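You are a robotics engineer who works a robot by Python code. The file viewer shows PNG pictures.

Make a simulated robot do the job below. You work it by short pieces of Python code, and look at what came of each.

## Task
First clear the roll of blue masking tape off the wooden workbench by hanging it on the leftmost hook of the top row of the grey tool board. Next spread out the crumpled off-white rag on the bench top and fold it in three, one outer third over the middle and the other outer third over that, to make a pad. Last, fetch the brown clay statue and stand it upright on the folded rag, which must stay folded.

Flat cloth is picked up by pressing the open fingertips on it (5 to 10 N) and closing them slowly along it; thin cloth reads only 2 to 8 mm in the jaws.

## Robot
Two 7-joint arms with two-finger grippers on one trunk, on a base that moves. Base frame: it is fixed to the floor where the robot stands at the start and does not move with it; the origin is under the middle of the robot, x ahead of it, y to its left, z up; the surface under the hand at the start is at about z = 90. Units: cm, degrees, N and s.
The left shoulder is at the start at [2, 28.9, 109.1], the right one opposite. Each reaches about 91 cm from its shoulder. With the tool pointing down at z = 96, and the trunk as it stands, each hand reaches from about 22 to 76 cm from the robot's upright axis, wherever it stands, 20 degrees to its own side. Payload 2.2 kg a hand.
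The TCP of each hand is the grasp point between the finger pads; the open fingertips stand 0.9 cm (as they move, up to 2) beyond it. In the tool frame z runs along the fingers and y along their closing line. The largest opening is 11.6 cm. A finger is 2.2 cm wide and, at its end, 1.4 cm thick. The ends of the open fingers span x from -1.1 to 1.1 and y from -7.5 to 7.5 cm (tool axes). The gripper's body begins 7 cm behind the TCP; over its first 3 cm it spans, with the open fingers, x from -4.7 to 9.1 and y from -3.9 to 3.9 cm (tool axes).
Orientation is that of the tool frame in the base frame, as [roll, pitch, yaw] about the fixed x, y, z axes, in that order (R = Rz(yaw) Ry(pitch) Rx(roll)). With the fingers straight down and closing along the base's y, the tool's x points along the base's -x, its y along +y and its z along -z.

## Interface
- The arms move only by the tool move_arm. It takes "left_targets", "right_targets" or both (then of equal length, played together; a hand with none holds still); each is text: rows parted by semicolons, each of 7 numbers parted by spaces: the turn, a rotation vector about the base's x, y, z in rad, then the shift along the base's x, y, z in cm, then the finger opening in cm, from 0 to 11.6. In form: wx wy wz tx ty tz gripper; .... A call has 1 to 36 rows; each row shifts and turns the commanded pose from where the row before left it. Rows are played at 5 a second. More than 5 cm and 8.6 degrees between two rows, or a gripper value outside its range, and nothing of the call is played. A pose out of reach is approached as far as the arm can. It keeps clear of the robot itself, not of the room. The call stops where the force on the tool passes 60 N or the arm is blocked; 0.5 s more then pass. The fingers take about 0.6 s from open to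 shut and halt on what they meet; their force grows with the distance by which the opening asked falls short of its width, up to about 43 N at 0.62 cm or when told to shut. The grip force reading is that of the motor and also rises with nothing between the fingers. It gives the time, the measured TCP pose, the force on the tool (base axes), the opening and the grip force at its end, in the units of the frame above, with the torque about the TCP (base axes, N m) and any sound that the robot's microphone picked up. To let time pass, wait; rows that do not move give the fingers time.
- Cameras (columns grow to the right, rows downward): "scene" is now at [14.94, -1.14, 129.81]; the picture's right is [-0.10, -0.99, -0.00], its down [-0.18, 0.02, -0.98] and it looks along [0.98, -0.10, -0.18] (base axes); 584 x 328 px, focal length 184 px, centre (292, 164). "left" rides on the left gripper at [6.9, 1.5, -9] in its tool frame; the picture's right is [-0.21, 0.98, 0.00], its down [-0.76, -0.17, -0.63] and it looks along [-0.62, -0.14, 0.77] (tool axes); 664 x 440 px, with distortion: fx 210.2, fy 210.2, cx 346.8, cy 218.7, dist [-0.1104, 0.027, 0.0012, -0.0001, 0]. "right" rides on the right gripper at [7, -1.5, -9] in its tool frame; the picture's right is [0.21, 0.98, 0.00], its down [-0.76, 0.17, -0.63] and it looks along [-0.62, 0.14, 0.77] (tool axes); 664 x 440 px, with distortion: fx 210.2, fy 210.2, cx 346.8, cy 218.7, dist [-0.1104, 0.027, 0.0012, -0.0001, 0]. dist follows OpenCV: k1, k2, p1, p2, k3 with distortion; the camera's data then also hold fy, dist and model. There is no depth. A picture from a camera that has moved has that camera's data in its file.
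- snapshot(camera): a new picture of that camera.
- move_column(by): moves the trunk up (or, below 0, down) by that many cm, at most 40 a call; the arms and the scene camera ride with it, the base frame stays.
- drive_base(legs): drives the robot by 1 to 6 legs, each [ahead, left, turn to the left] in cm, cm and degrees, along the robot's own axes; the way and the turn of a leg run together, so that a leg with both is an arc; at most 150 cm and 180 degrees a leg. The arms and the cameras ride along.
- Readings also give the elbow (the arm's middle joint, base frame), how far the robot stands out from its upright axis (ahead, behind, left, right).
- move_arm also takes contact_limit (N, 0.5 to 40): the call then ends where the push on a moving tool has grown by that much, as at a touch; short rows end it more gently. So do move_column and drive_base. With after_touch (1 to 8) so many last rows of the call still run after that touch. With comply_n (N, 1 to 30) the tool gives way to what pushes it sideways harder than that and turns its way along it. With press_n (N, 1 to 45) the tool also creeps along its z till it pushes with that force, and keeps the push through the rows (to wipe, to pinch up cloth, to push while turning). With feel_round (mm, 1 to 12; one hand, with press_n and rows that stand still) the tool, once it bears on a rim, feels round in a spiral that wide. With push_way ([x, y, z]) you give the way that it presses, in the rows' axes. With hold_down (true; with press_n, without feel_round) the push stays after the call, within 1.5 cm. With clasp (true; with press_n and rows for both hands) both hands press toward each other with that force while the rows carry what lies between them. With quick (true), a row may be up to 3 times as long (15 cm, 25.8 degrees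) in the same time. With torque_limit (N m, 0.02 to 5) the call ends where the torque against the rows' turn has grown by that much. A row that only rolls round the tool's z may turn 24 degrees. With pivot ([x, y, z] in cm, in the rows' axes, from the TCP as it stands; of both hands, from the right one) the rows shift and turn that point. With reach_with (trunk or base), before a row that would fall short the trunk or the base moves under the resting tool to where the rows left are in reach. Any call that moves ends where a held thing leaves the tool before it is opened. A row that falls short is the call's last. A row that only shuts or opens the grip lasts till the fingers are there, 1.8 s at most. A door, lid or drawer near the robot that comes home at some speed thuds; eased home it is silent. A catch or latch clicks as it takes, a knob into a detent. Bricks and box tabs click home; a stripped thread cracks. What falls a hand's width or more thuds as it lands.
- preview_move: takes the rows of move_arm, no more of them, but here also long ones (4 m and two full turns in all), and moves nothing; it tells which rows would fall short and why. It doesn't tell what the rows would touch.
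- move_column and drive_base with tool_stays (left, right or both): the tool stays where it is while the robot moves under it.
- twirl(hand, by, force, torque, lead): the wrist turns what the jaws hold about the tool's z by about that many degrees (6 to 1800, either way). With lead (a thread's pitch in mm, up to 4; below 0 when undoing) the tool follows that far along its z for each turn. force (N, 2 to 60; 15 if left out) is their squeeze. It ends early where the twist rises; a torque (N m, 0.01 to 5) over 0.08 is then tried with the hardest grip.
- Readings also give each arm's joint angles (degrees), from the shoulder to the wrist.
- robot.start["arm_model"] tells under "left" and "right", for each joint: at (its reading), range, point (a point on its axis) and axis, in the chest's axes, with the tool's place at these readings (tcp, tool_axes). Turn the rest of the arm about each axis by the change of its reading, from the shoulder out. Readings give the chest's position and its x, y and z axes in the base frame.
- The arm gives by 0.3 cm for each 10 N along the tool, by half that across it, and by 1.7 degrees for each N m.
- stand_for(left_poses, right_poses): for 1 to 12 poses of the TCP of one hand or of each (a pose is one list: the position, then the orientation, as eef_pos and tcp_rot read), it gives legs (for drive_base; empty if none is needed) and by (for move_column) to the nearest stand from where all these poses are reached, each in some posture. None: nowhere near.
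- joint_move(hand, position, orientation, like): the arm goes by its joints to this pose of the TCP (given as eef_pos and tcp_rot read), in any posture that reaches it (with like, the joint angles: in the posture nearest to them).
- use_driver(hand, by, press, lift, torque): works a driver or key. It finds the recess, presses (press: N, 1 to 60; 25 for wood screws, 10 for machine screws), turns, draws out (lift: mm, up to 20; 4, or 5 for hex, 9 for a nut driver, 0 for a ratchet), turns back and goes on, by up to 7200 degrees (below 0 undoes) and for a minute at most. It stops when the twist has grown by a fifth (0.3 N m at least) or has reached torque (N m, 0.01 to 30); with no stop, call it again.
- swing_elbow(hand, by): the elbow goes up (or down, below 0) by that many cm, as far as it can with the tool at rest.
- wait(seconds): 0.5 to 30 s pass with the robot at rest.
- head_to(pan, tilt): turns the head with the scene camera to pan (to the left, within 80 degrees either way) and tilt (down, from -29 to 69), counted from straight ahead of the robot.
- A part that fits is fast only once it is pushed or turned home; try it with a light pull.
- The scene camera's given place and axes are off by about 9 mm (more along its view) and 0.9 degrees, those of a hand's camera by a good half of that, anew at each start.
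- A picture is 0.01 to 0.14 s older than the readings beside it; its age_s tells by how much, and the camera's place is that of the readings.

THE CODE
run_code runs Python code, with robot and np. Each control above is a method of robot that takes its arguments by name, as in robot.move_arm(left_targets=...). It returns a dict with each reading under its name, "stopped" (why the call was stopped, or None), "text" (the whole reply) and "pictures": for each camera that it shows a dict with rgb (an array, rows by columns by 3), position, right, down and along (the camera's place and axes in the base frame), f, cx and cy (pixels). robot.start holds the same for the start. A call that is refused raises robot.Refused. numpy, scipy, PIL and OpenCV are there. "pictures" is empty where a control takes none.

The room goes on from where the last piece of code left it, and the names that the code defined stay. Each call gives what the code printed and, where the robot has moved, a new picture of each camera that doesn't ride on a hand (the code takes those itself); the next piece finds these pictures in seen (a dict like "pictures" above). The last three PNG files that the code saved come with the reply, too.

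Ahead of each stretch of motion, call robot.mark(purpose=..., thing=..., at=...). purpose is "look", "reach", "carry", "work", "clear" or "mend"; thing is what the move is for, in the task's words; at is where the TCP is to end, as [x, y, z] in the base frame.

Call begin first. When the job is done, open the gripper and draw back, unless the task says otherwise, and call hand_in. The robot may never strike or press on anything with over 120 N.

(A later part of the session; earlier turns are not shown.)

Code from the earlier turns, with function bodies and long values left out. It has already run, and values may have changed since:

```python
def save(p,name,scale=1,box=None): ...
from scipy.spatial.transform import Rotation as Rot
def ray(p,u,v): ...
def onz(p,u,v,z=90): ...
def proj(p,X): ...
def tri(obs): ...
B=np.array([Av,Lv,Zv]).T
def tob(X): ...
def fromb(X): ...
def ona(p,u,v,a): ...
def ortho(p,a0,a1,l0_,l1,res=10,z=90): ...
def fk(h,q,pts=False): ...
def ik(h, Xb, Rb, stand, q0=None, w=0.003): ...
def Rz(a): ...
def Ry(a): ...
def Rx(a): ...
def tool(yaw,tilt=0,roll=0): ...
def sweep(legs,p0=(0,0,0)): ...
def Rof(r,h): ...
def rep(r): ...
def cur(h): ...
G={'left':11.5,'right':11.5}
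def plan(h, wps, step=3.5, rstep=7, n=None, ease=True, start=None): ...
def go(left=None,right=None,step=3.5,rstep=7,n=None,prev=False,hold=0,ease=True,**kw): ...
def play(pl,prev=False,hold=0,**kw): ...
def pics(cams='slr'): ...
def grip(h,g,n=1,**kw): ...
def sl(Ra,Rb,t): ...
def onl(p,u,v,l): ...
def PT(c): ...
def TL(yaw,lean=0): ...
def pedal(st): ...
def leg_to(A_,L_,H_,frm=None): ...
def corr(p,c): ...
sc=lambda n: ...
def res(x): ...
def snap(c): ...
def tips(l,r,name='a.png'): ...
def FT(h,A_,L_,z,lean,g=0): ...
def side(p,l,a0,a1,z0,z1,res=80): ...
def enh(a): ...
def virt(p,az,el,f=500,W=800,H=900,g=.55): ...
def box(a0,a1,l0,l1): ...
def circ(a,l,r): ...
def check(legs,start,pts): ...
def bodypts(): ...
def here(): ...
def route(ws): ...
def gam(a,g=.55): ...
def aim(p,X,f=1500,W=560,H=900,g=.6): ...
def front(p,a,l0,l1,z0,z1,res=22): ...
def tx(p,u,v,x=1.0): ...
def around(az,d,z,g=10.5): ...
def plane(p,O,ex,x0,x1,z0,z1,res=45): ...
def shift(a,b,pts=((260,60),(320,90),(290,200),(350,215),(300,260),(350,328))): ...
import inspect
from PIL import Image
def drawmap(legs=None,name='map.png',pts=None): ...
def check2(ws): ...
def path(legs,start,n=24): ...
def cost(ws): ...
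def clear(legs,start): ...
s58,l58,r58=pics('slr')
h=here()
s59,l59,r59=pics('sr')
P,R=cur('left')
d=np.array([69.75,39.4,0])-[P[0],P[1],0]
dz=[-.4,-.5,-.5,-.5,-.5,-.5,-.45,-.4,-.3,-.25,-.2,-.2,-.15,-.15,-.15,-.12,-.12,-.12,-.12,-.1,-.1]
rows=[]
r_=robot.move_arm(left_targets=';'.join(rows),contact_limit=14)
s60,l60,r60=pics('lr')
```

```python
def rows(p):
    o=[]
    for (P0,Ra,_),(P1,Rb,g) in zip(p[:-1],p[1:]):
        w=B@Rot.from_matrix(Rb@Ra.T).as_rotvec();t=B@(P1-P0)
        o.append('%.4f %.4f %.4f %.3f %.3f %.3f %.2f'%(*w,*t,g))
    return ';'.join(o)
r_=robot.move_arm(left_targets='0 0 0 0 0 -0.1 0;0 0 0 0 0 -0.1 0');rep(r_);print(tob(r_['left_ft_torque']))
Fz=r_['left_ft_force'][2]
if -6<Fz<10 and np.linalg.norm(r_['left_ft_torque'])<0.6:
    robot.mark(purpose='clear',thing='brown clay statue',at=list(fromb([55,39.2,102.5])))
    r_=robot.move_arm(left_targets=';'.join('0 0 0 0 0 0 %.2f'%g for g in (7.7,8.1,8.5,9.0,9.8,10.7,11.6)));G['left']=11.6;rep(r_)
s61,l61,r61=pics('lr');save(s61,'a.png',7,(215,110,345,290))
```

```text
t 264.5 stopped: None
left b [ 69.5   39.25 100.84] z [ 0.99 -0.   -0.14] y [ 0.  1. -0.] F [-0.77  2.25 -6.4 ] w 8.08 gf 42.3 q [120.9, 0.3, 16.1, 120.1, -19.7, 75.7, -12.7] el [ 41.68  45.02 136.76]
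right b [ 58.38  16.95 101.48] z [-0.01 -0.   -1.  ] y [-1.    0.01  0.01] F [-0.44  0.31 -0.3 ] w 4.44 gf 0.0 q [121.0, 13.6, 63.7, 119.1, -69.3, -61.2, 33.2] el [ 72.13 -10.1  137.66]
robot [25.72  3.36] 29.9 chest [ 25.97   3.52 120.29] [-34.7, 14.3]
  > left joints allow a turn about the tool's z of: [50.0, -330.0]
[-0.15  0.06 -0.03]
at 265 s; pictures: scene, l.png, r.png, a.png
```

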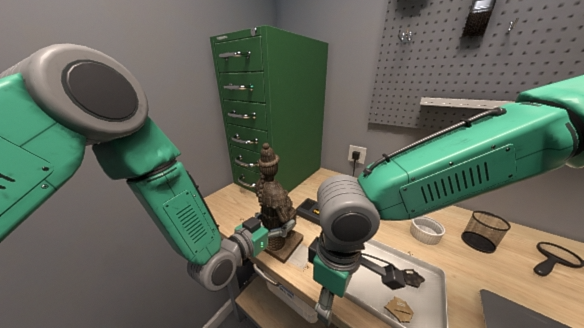

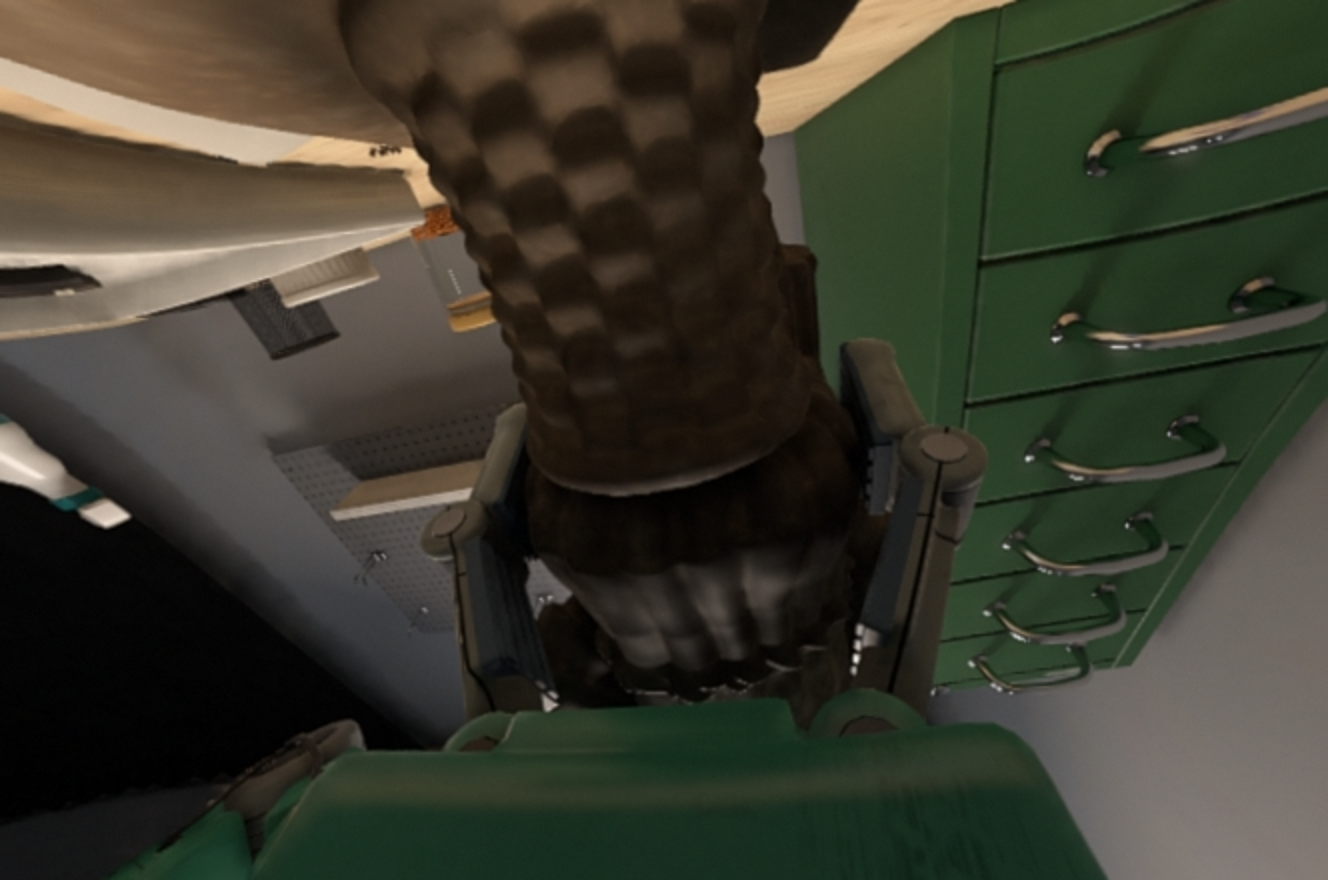

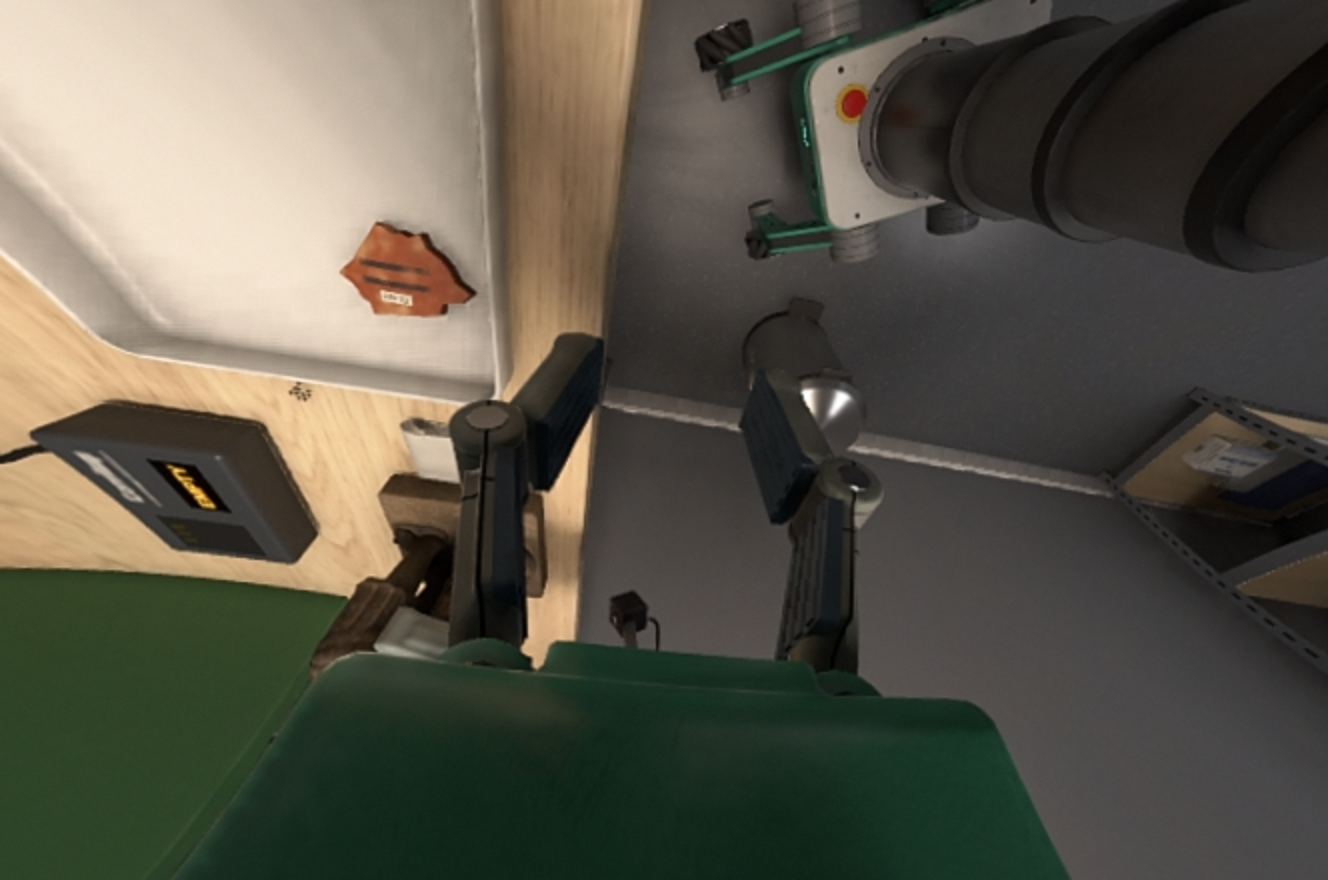

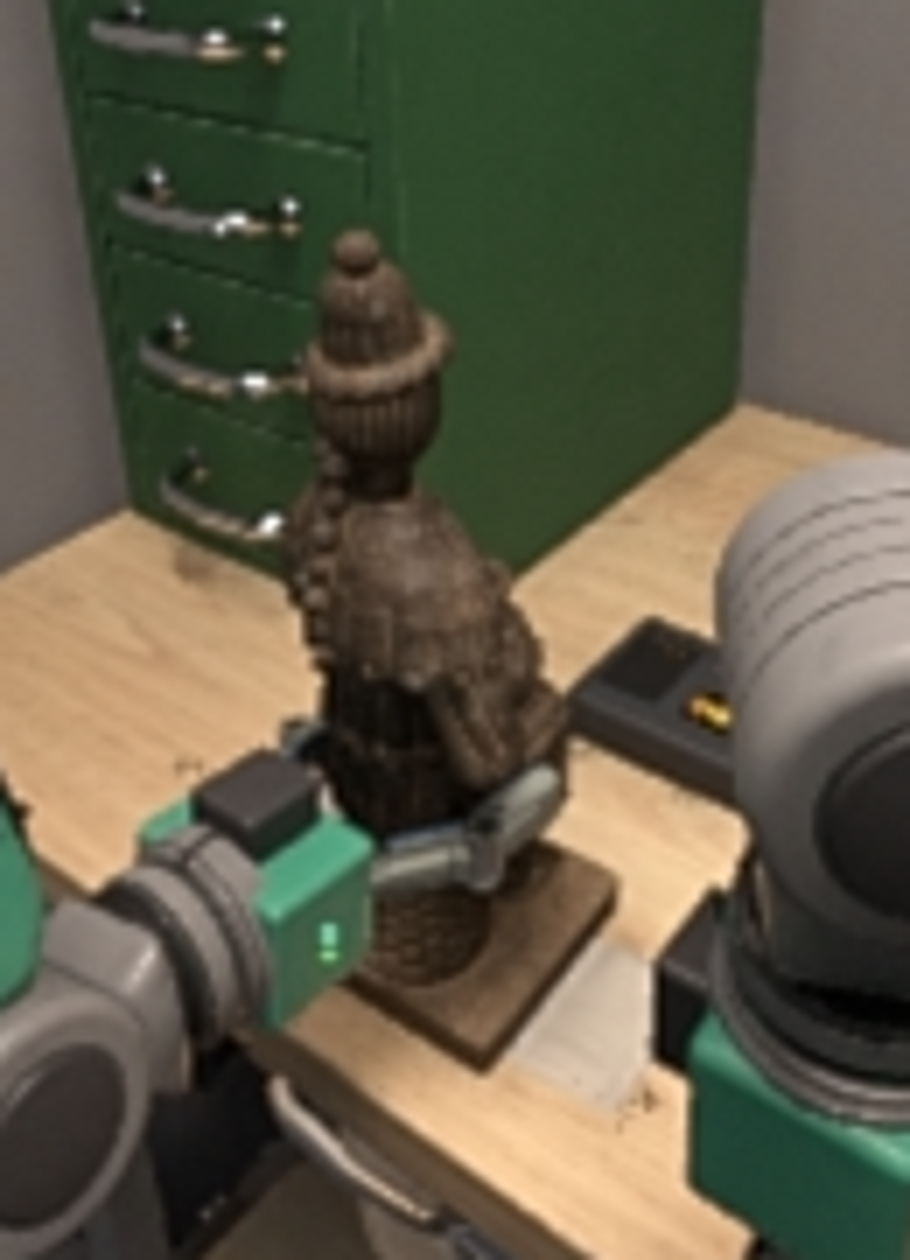

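```python
robot.mark(purpose='clear',thing='brown clay statue',at=list(fromb([55,39.2,102.5])))
r_=robot.move_arm(left_targets='0 0 0 0 0 -0.12 0;0 0 0 0 0 -0.1 0;'+';'.join('0 0 0 0 0 0 %.2f'%g for g in (7.7,8.1,8.5,9.0,9.8,10.7,11.6)));G['left']=11.6;rep(r_);print(tob(r_['left_ft_torque']))
s62,l62,r62=pics('lr');save(s62,'a.png',7,(215,110,345,290))
```

```text
t 267.8 stopped: None
left b [ 69.6   39.32 100.25] z [ 0.99 -0.   -0.14] y [0.01 1.   0.01] F [-0.3   0.28  0.1 ] w 11.46 gf 0.0 q [120.0, -0.1, 15.8, 119.3, -19.9, 75.9, -13.0] el [ 42.03  44.62 135.9 ]
right b [ 58.57  16.96 101.55] z [-0.01 -0.   -1.  ] y [-1.    0.01  0.01] F [-0.   -0.72  0.3 ] w 4.44 gf 0.0 q [120.9, 13.6, 63.7, 119.0, -69.2, -61.2, 33.1] el [ 72.13 -10.1  137.66]
robot [25.71  3.36] 29.9 chest [ 26.06   3.28 120.16] [-34.7, 14.3]
  > left_mean force: [-0.15, 0.49, -0.03]
  > right_mean force: [-0.1, -0.06, 0.03]
  > left joints allow a turn about the tool's z of: [50.0, -330.0]
[-0.02 -0.01  0.  ]
at 268 s; pictures: scene, l.png, r.png, a.png
```

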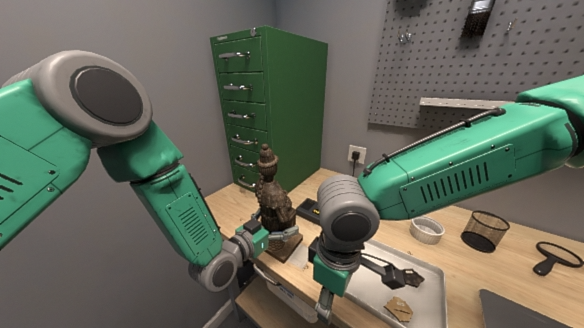

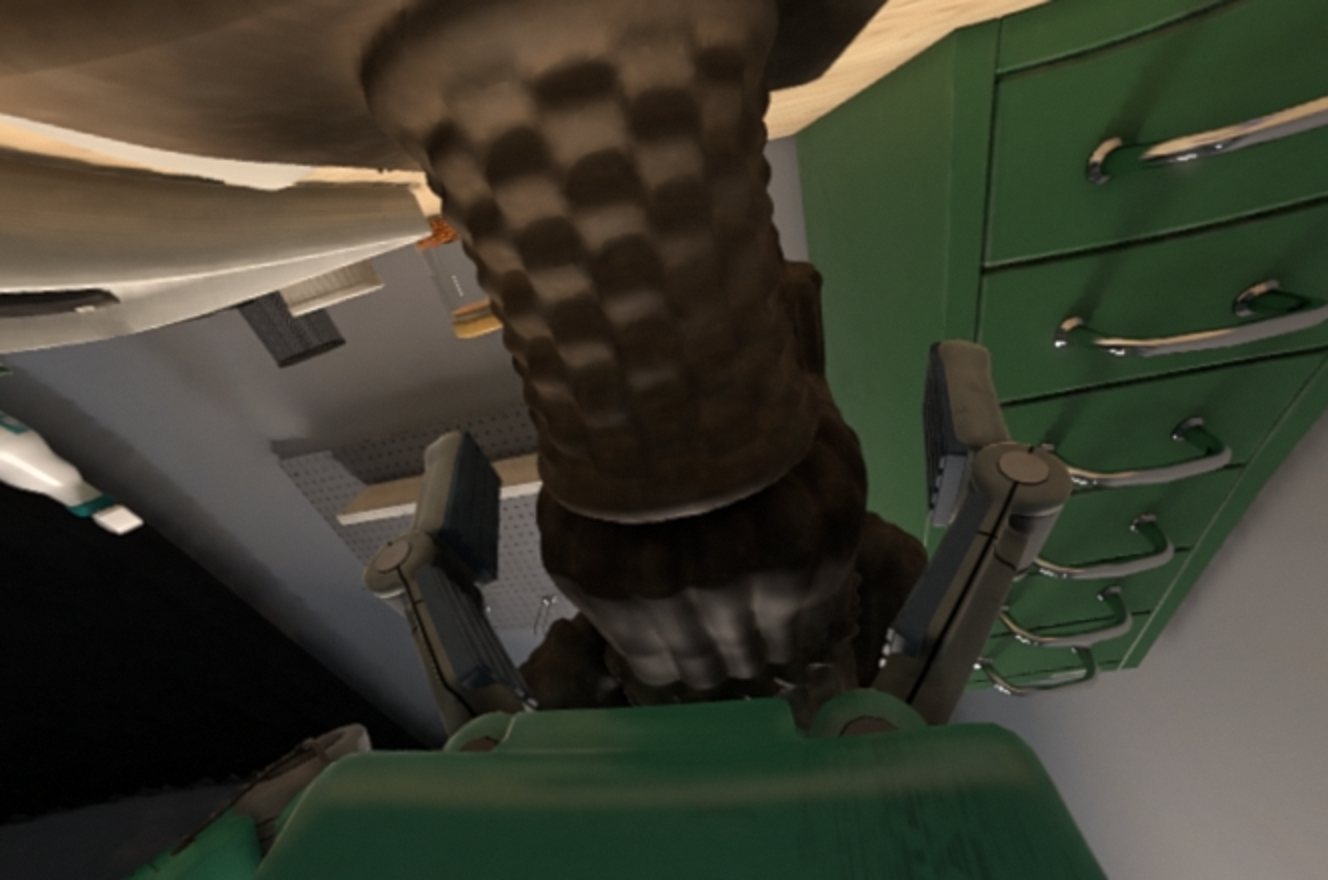

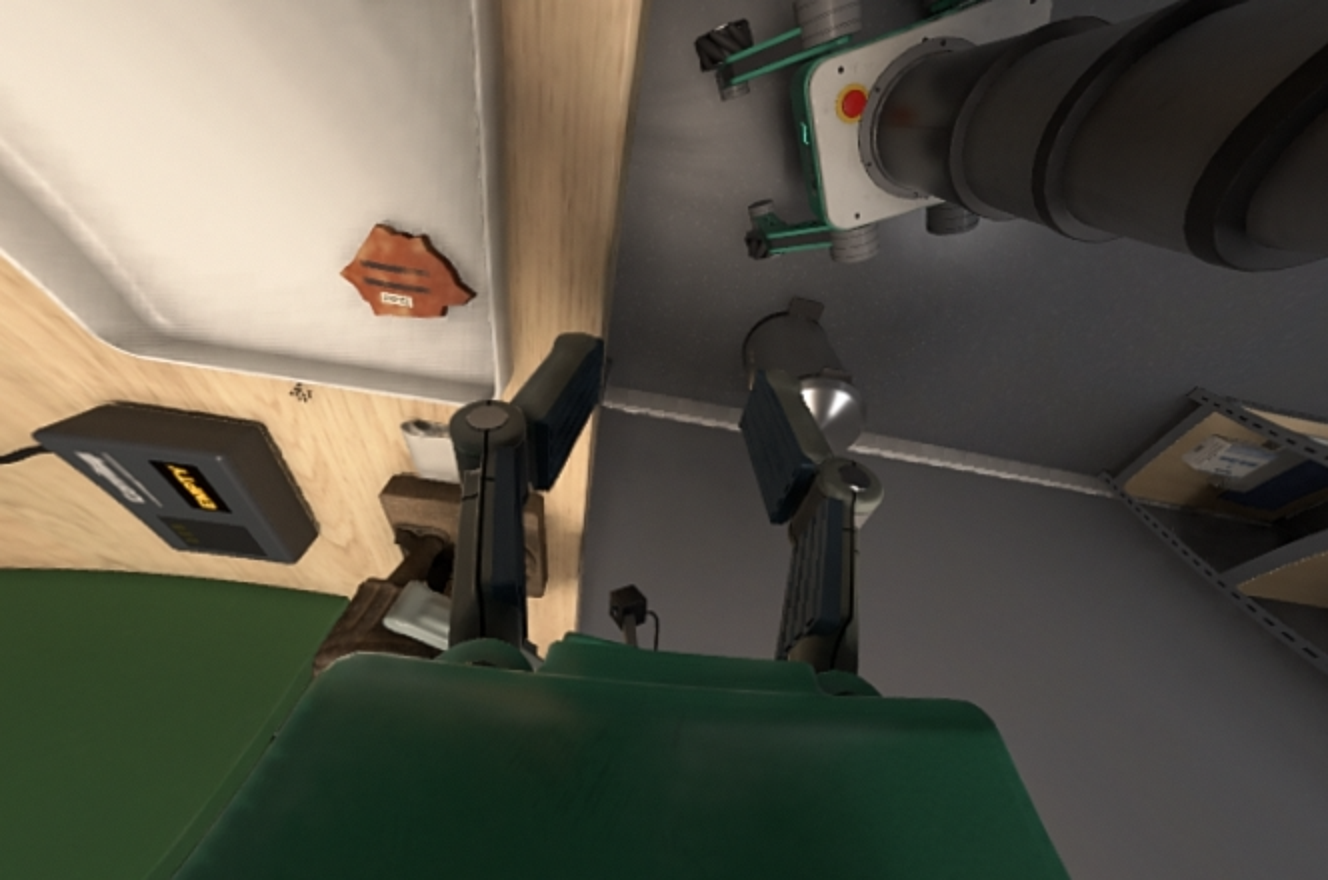

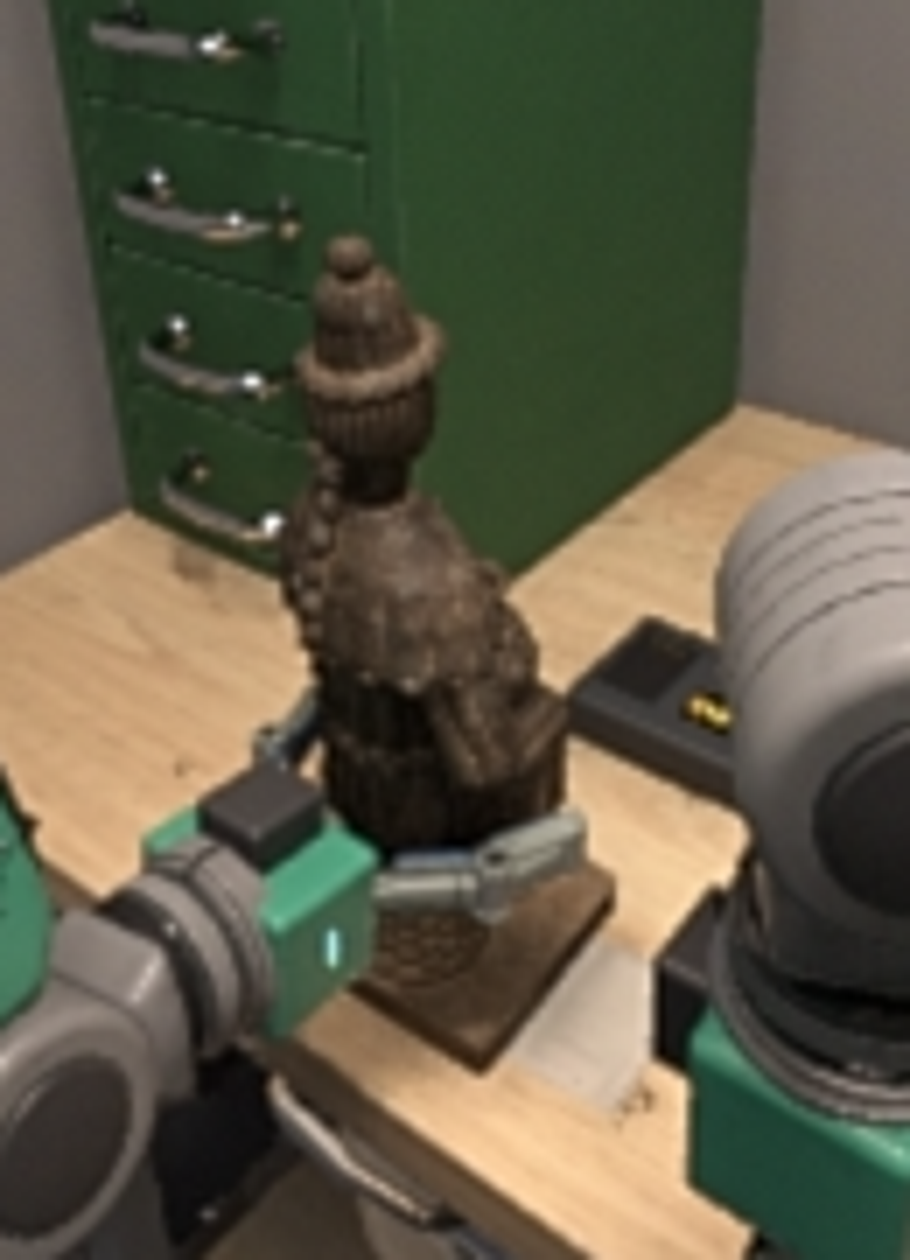

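```python
P,R=cur('left')
WP=[(P+[-7,0,0.2],R,11.6),(P+[-17,0,2.0],R,11.6)]
r_=go(left=WP,step=2.2,prev=True)
print(rows(plan('left',WP,2.2)))
```

```text
left hand would fall short: row 8, 9 (row 8: joint 4 at its end (1 is at the shoulder); short by 0.6 cm and 0.0 degrees; the last pose is in reach with the trunk moved by 5.0 cm; with reach_with the robot looks for a place from which the rows are in reach)
0.0000 0.0000 0.0000 -0.898 0.597 0.006 11.60;0.0000 0.0000 0.0000 -1.791 1.190 0.044 11.60;0.0000 0.0000 0.0000 -1.784 1.185 0.077 11.60;0.0000 0.0000 0.0000 -1.776 1.180 0.101 11.60;0.0000 0.0000 0.0000 -1.769 1.175 0.208 11.60;0.0000 0.0000 0.0000 -1.763 1.171 0.334 11.60;0.0000 0.0000 0.0000 -1.757 1.167 0.436 11.60;0.0000 0.0000 0.0000 -1.750 1.163 0.514 11.60;0.0000 0.0000 0.0000 -0.872 0.579 0.279 11.60
at 268 s; pictures: scene
```

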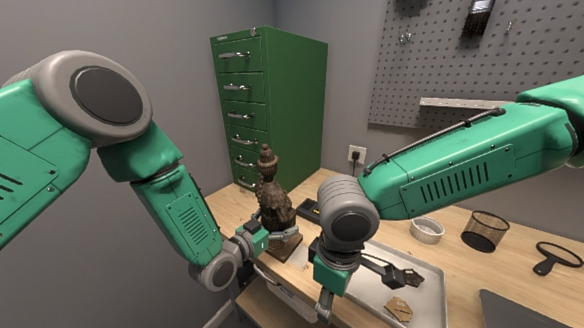

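```python
WP=[(P+[-14.5,0,0.0],R,11.6)]
pv=go(left=WP,step=2.2,prev=True)
if 'would fall short' not in pv['text']:
    r_=go(left=WP,step=2.2)
    s63,l63,r63=pics('lr');save(s63,'a.png',7,(200,110,345,290))
```

```text
every row is in reach
t 269.8 stopped: None
left b [ 55.18  39.29 100.33] z [ 0.99 -0.   -0.14] y [0.   1.   0.01] F [-0.11  0.17  0.8 ] w 11.46 gf 0.0 q [119.1, 5.3, 6.7, 141.6, -29.6, 97.2, -19.0] el [ 39.95  48.53 135.37]
right b [ 58.55  16.99 101.56] z [-0.01 -0.   -1.  ] y [-1.    0.01  0.01] F [ 0.11 -0.89 -0.7 ] w 4.44 gf 0.0 q [120.9, 13.6, 63.7, 118.9, -69.2, -61.2, 33.1] el [ 72.13 -10.1  137.66]
robot [25.71  3.36] 29.9 chest [ 26.     3.3  120.16] [-34.7, 14.3]
  > left joints allow a turn about the tool's z of: [70.0, -310.0]
at 270 s; pictures: scene, l.png, r.png, a.png
```

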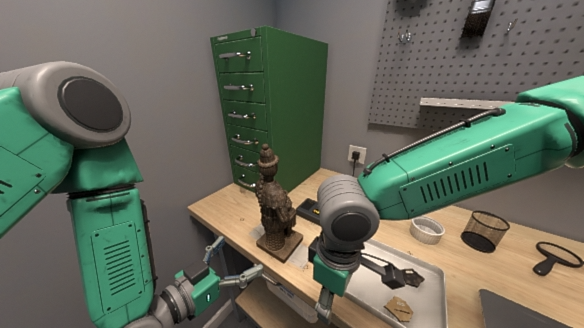

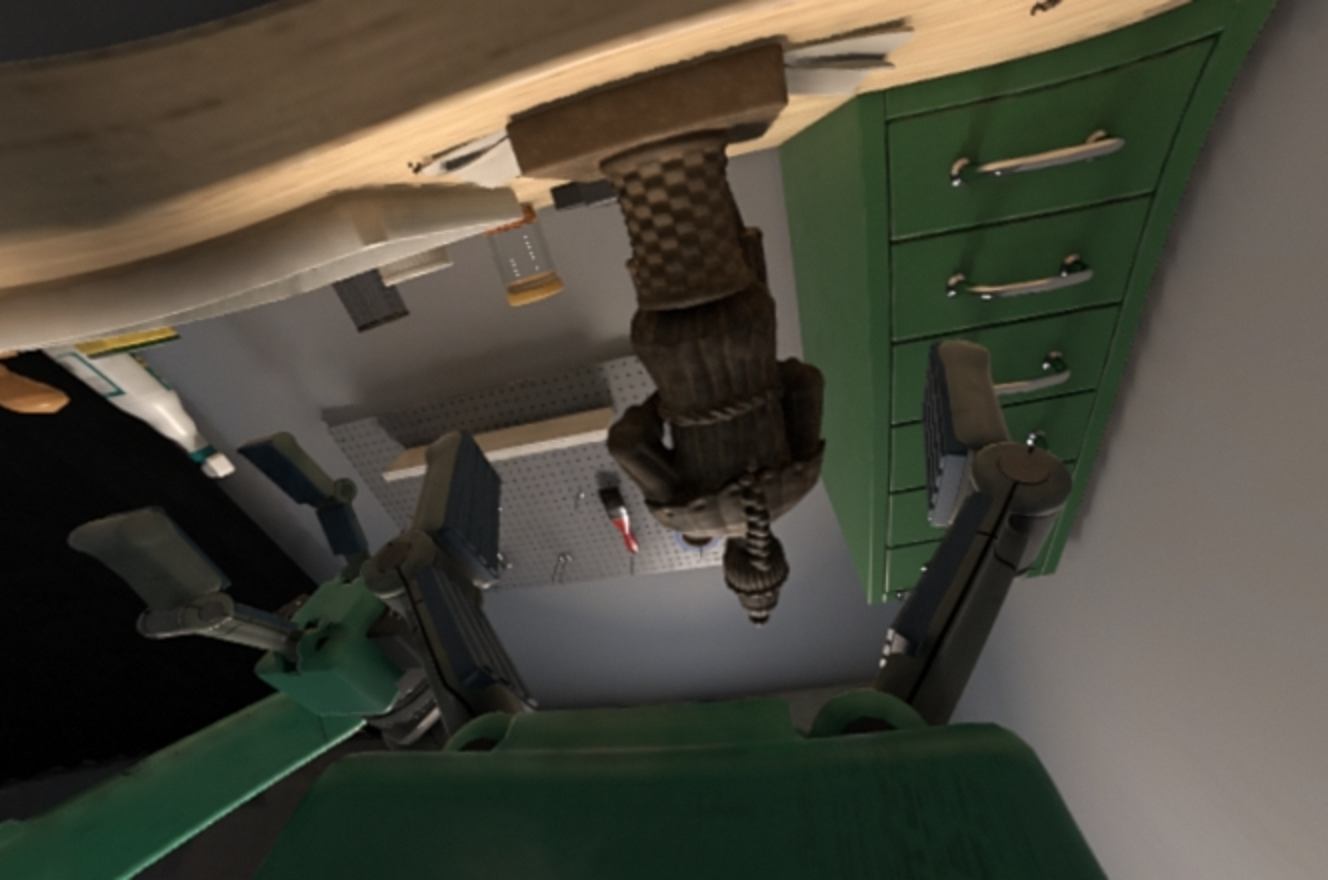

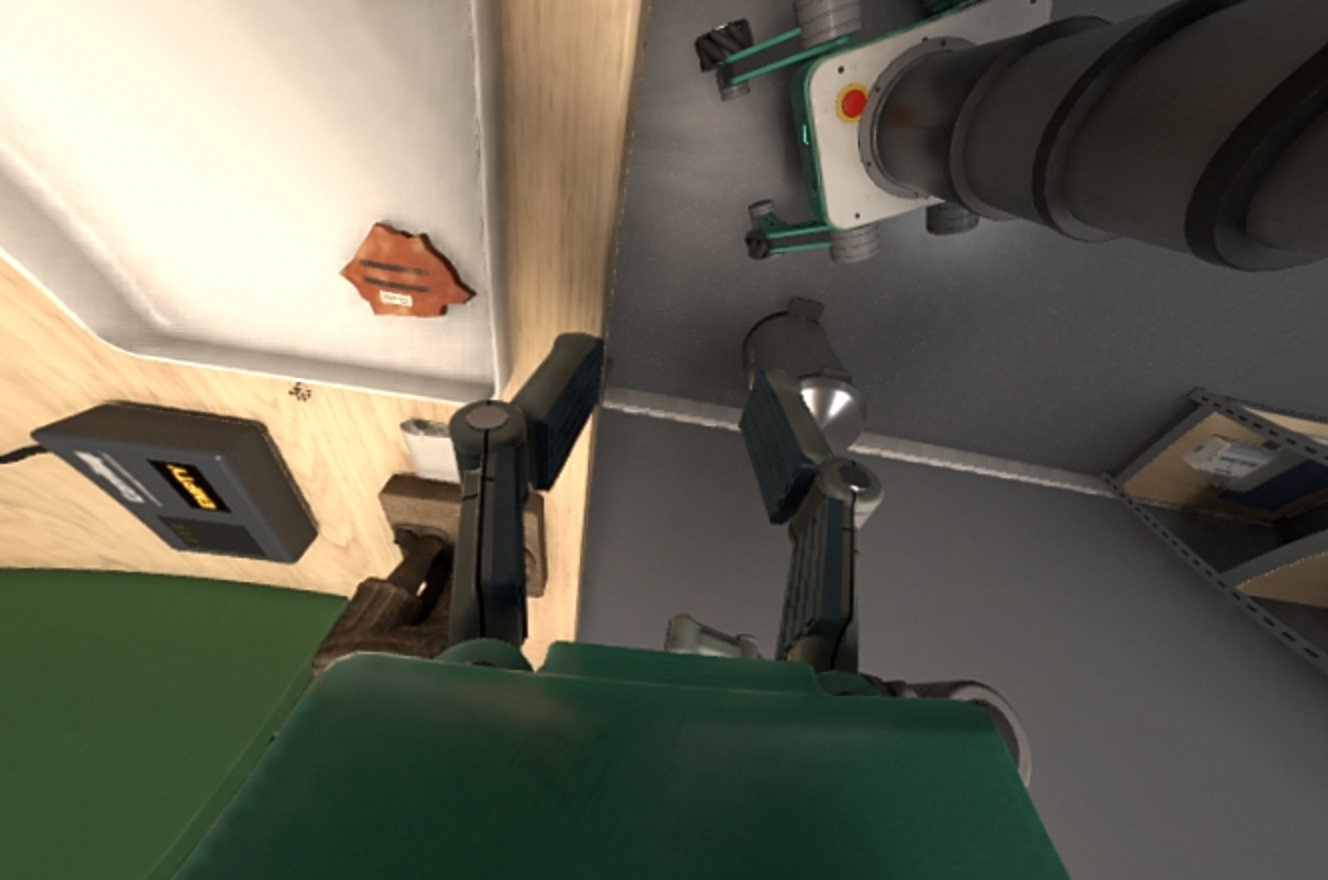

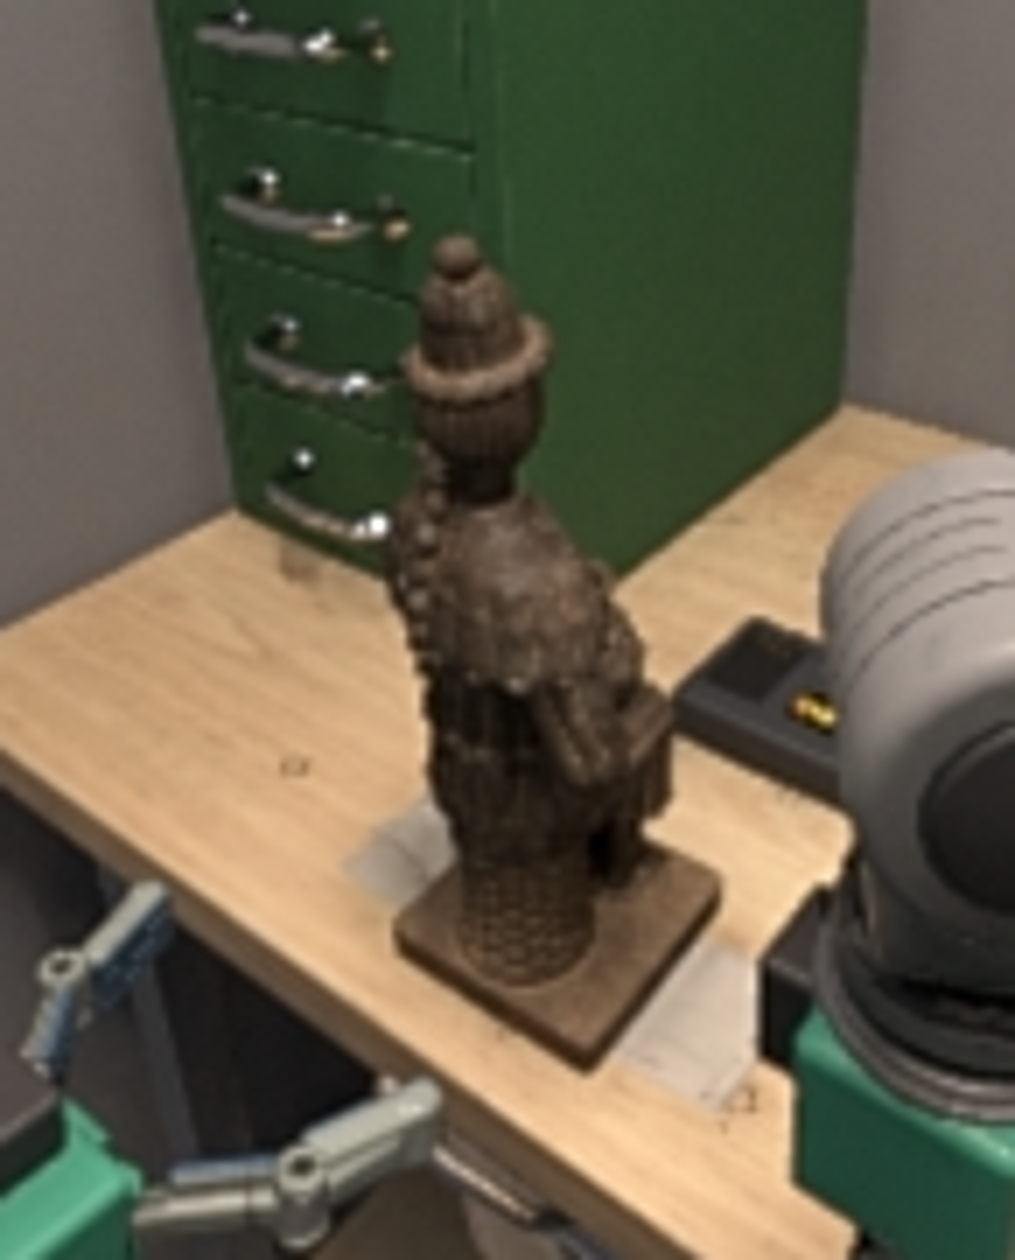

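```python
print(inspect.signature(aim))
s64,l64,r64=pics('')
v=aim(l64,fromb([70,39.3,94]),700,1200,600);save(v,'a.png',1)
v=aim(l64,fromb([70,39.3,106]),520,900,1100);save(v,'b.png',1)
Image.fromarray(ortho(s64,58,88,22,58,22,90.8)).save('c.png')
```

```text
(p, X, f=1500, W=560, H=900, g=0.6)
at 270 s; pictures: a.png, b.png, c.png
```

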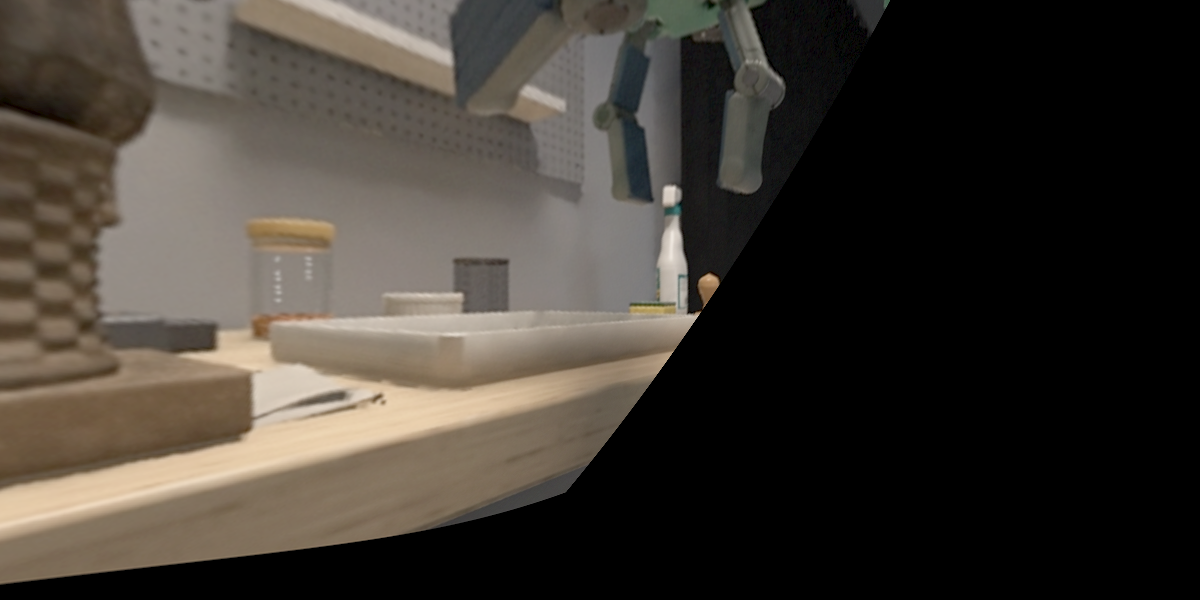

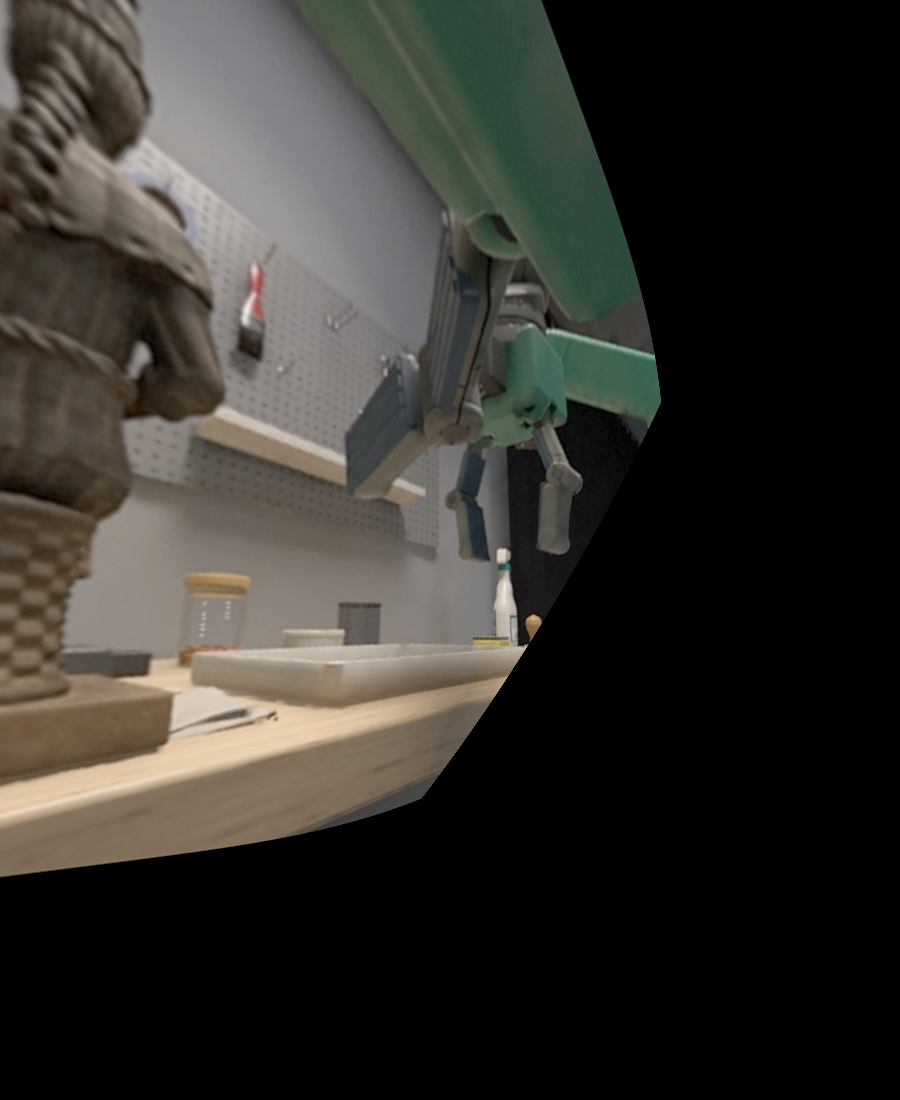

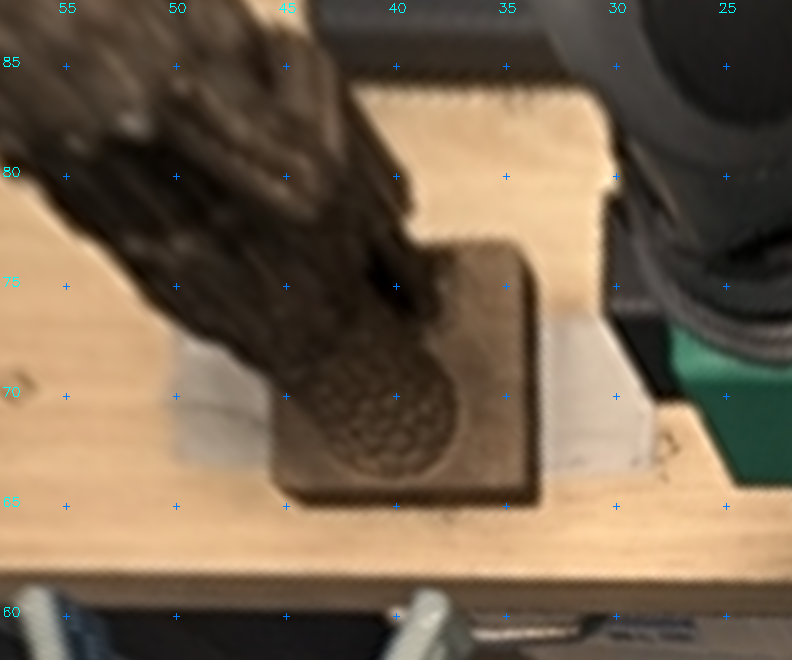

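Request:
hand_in()

```text
Handed in.
```

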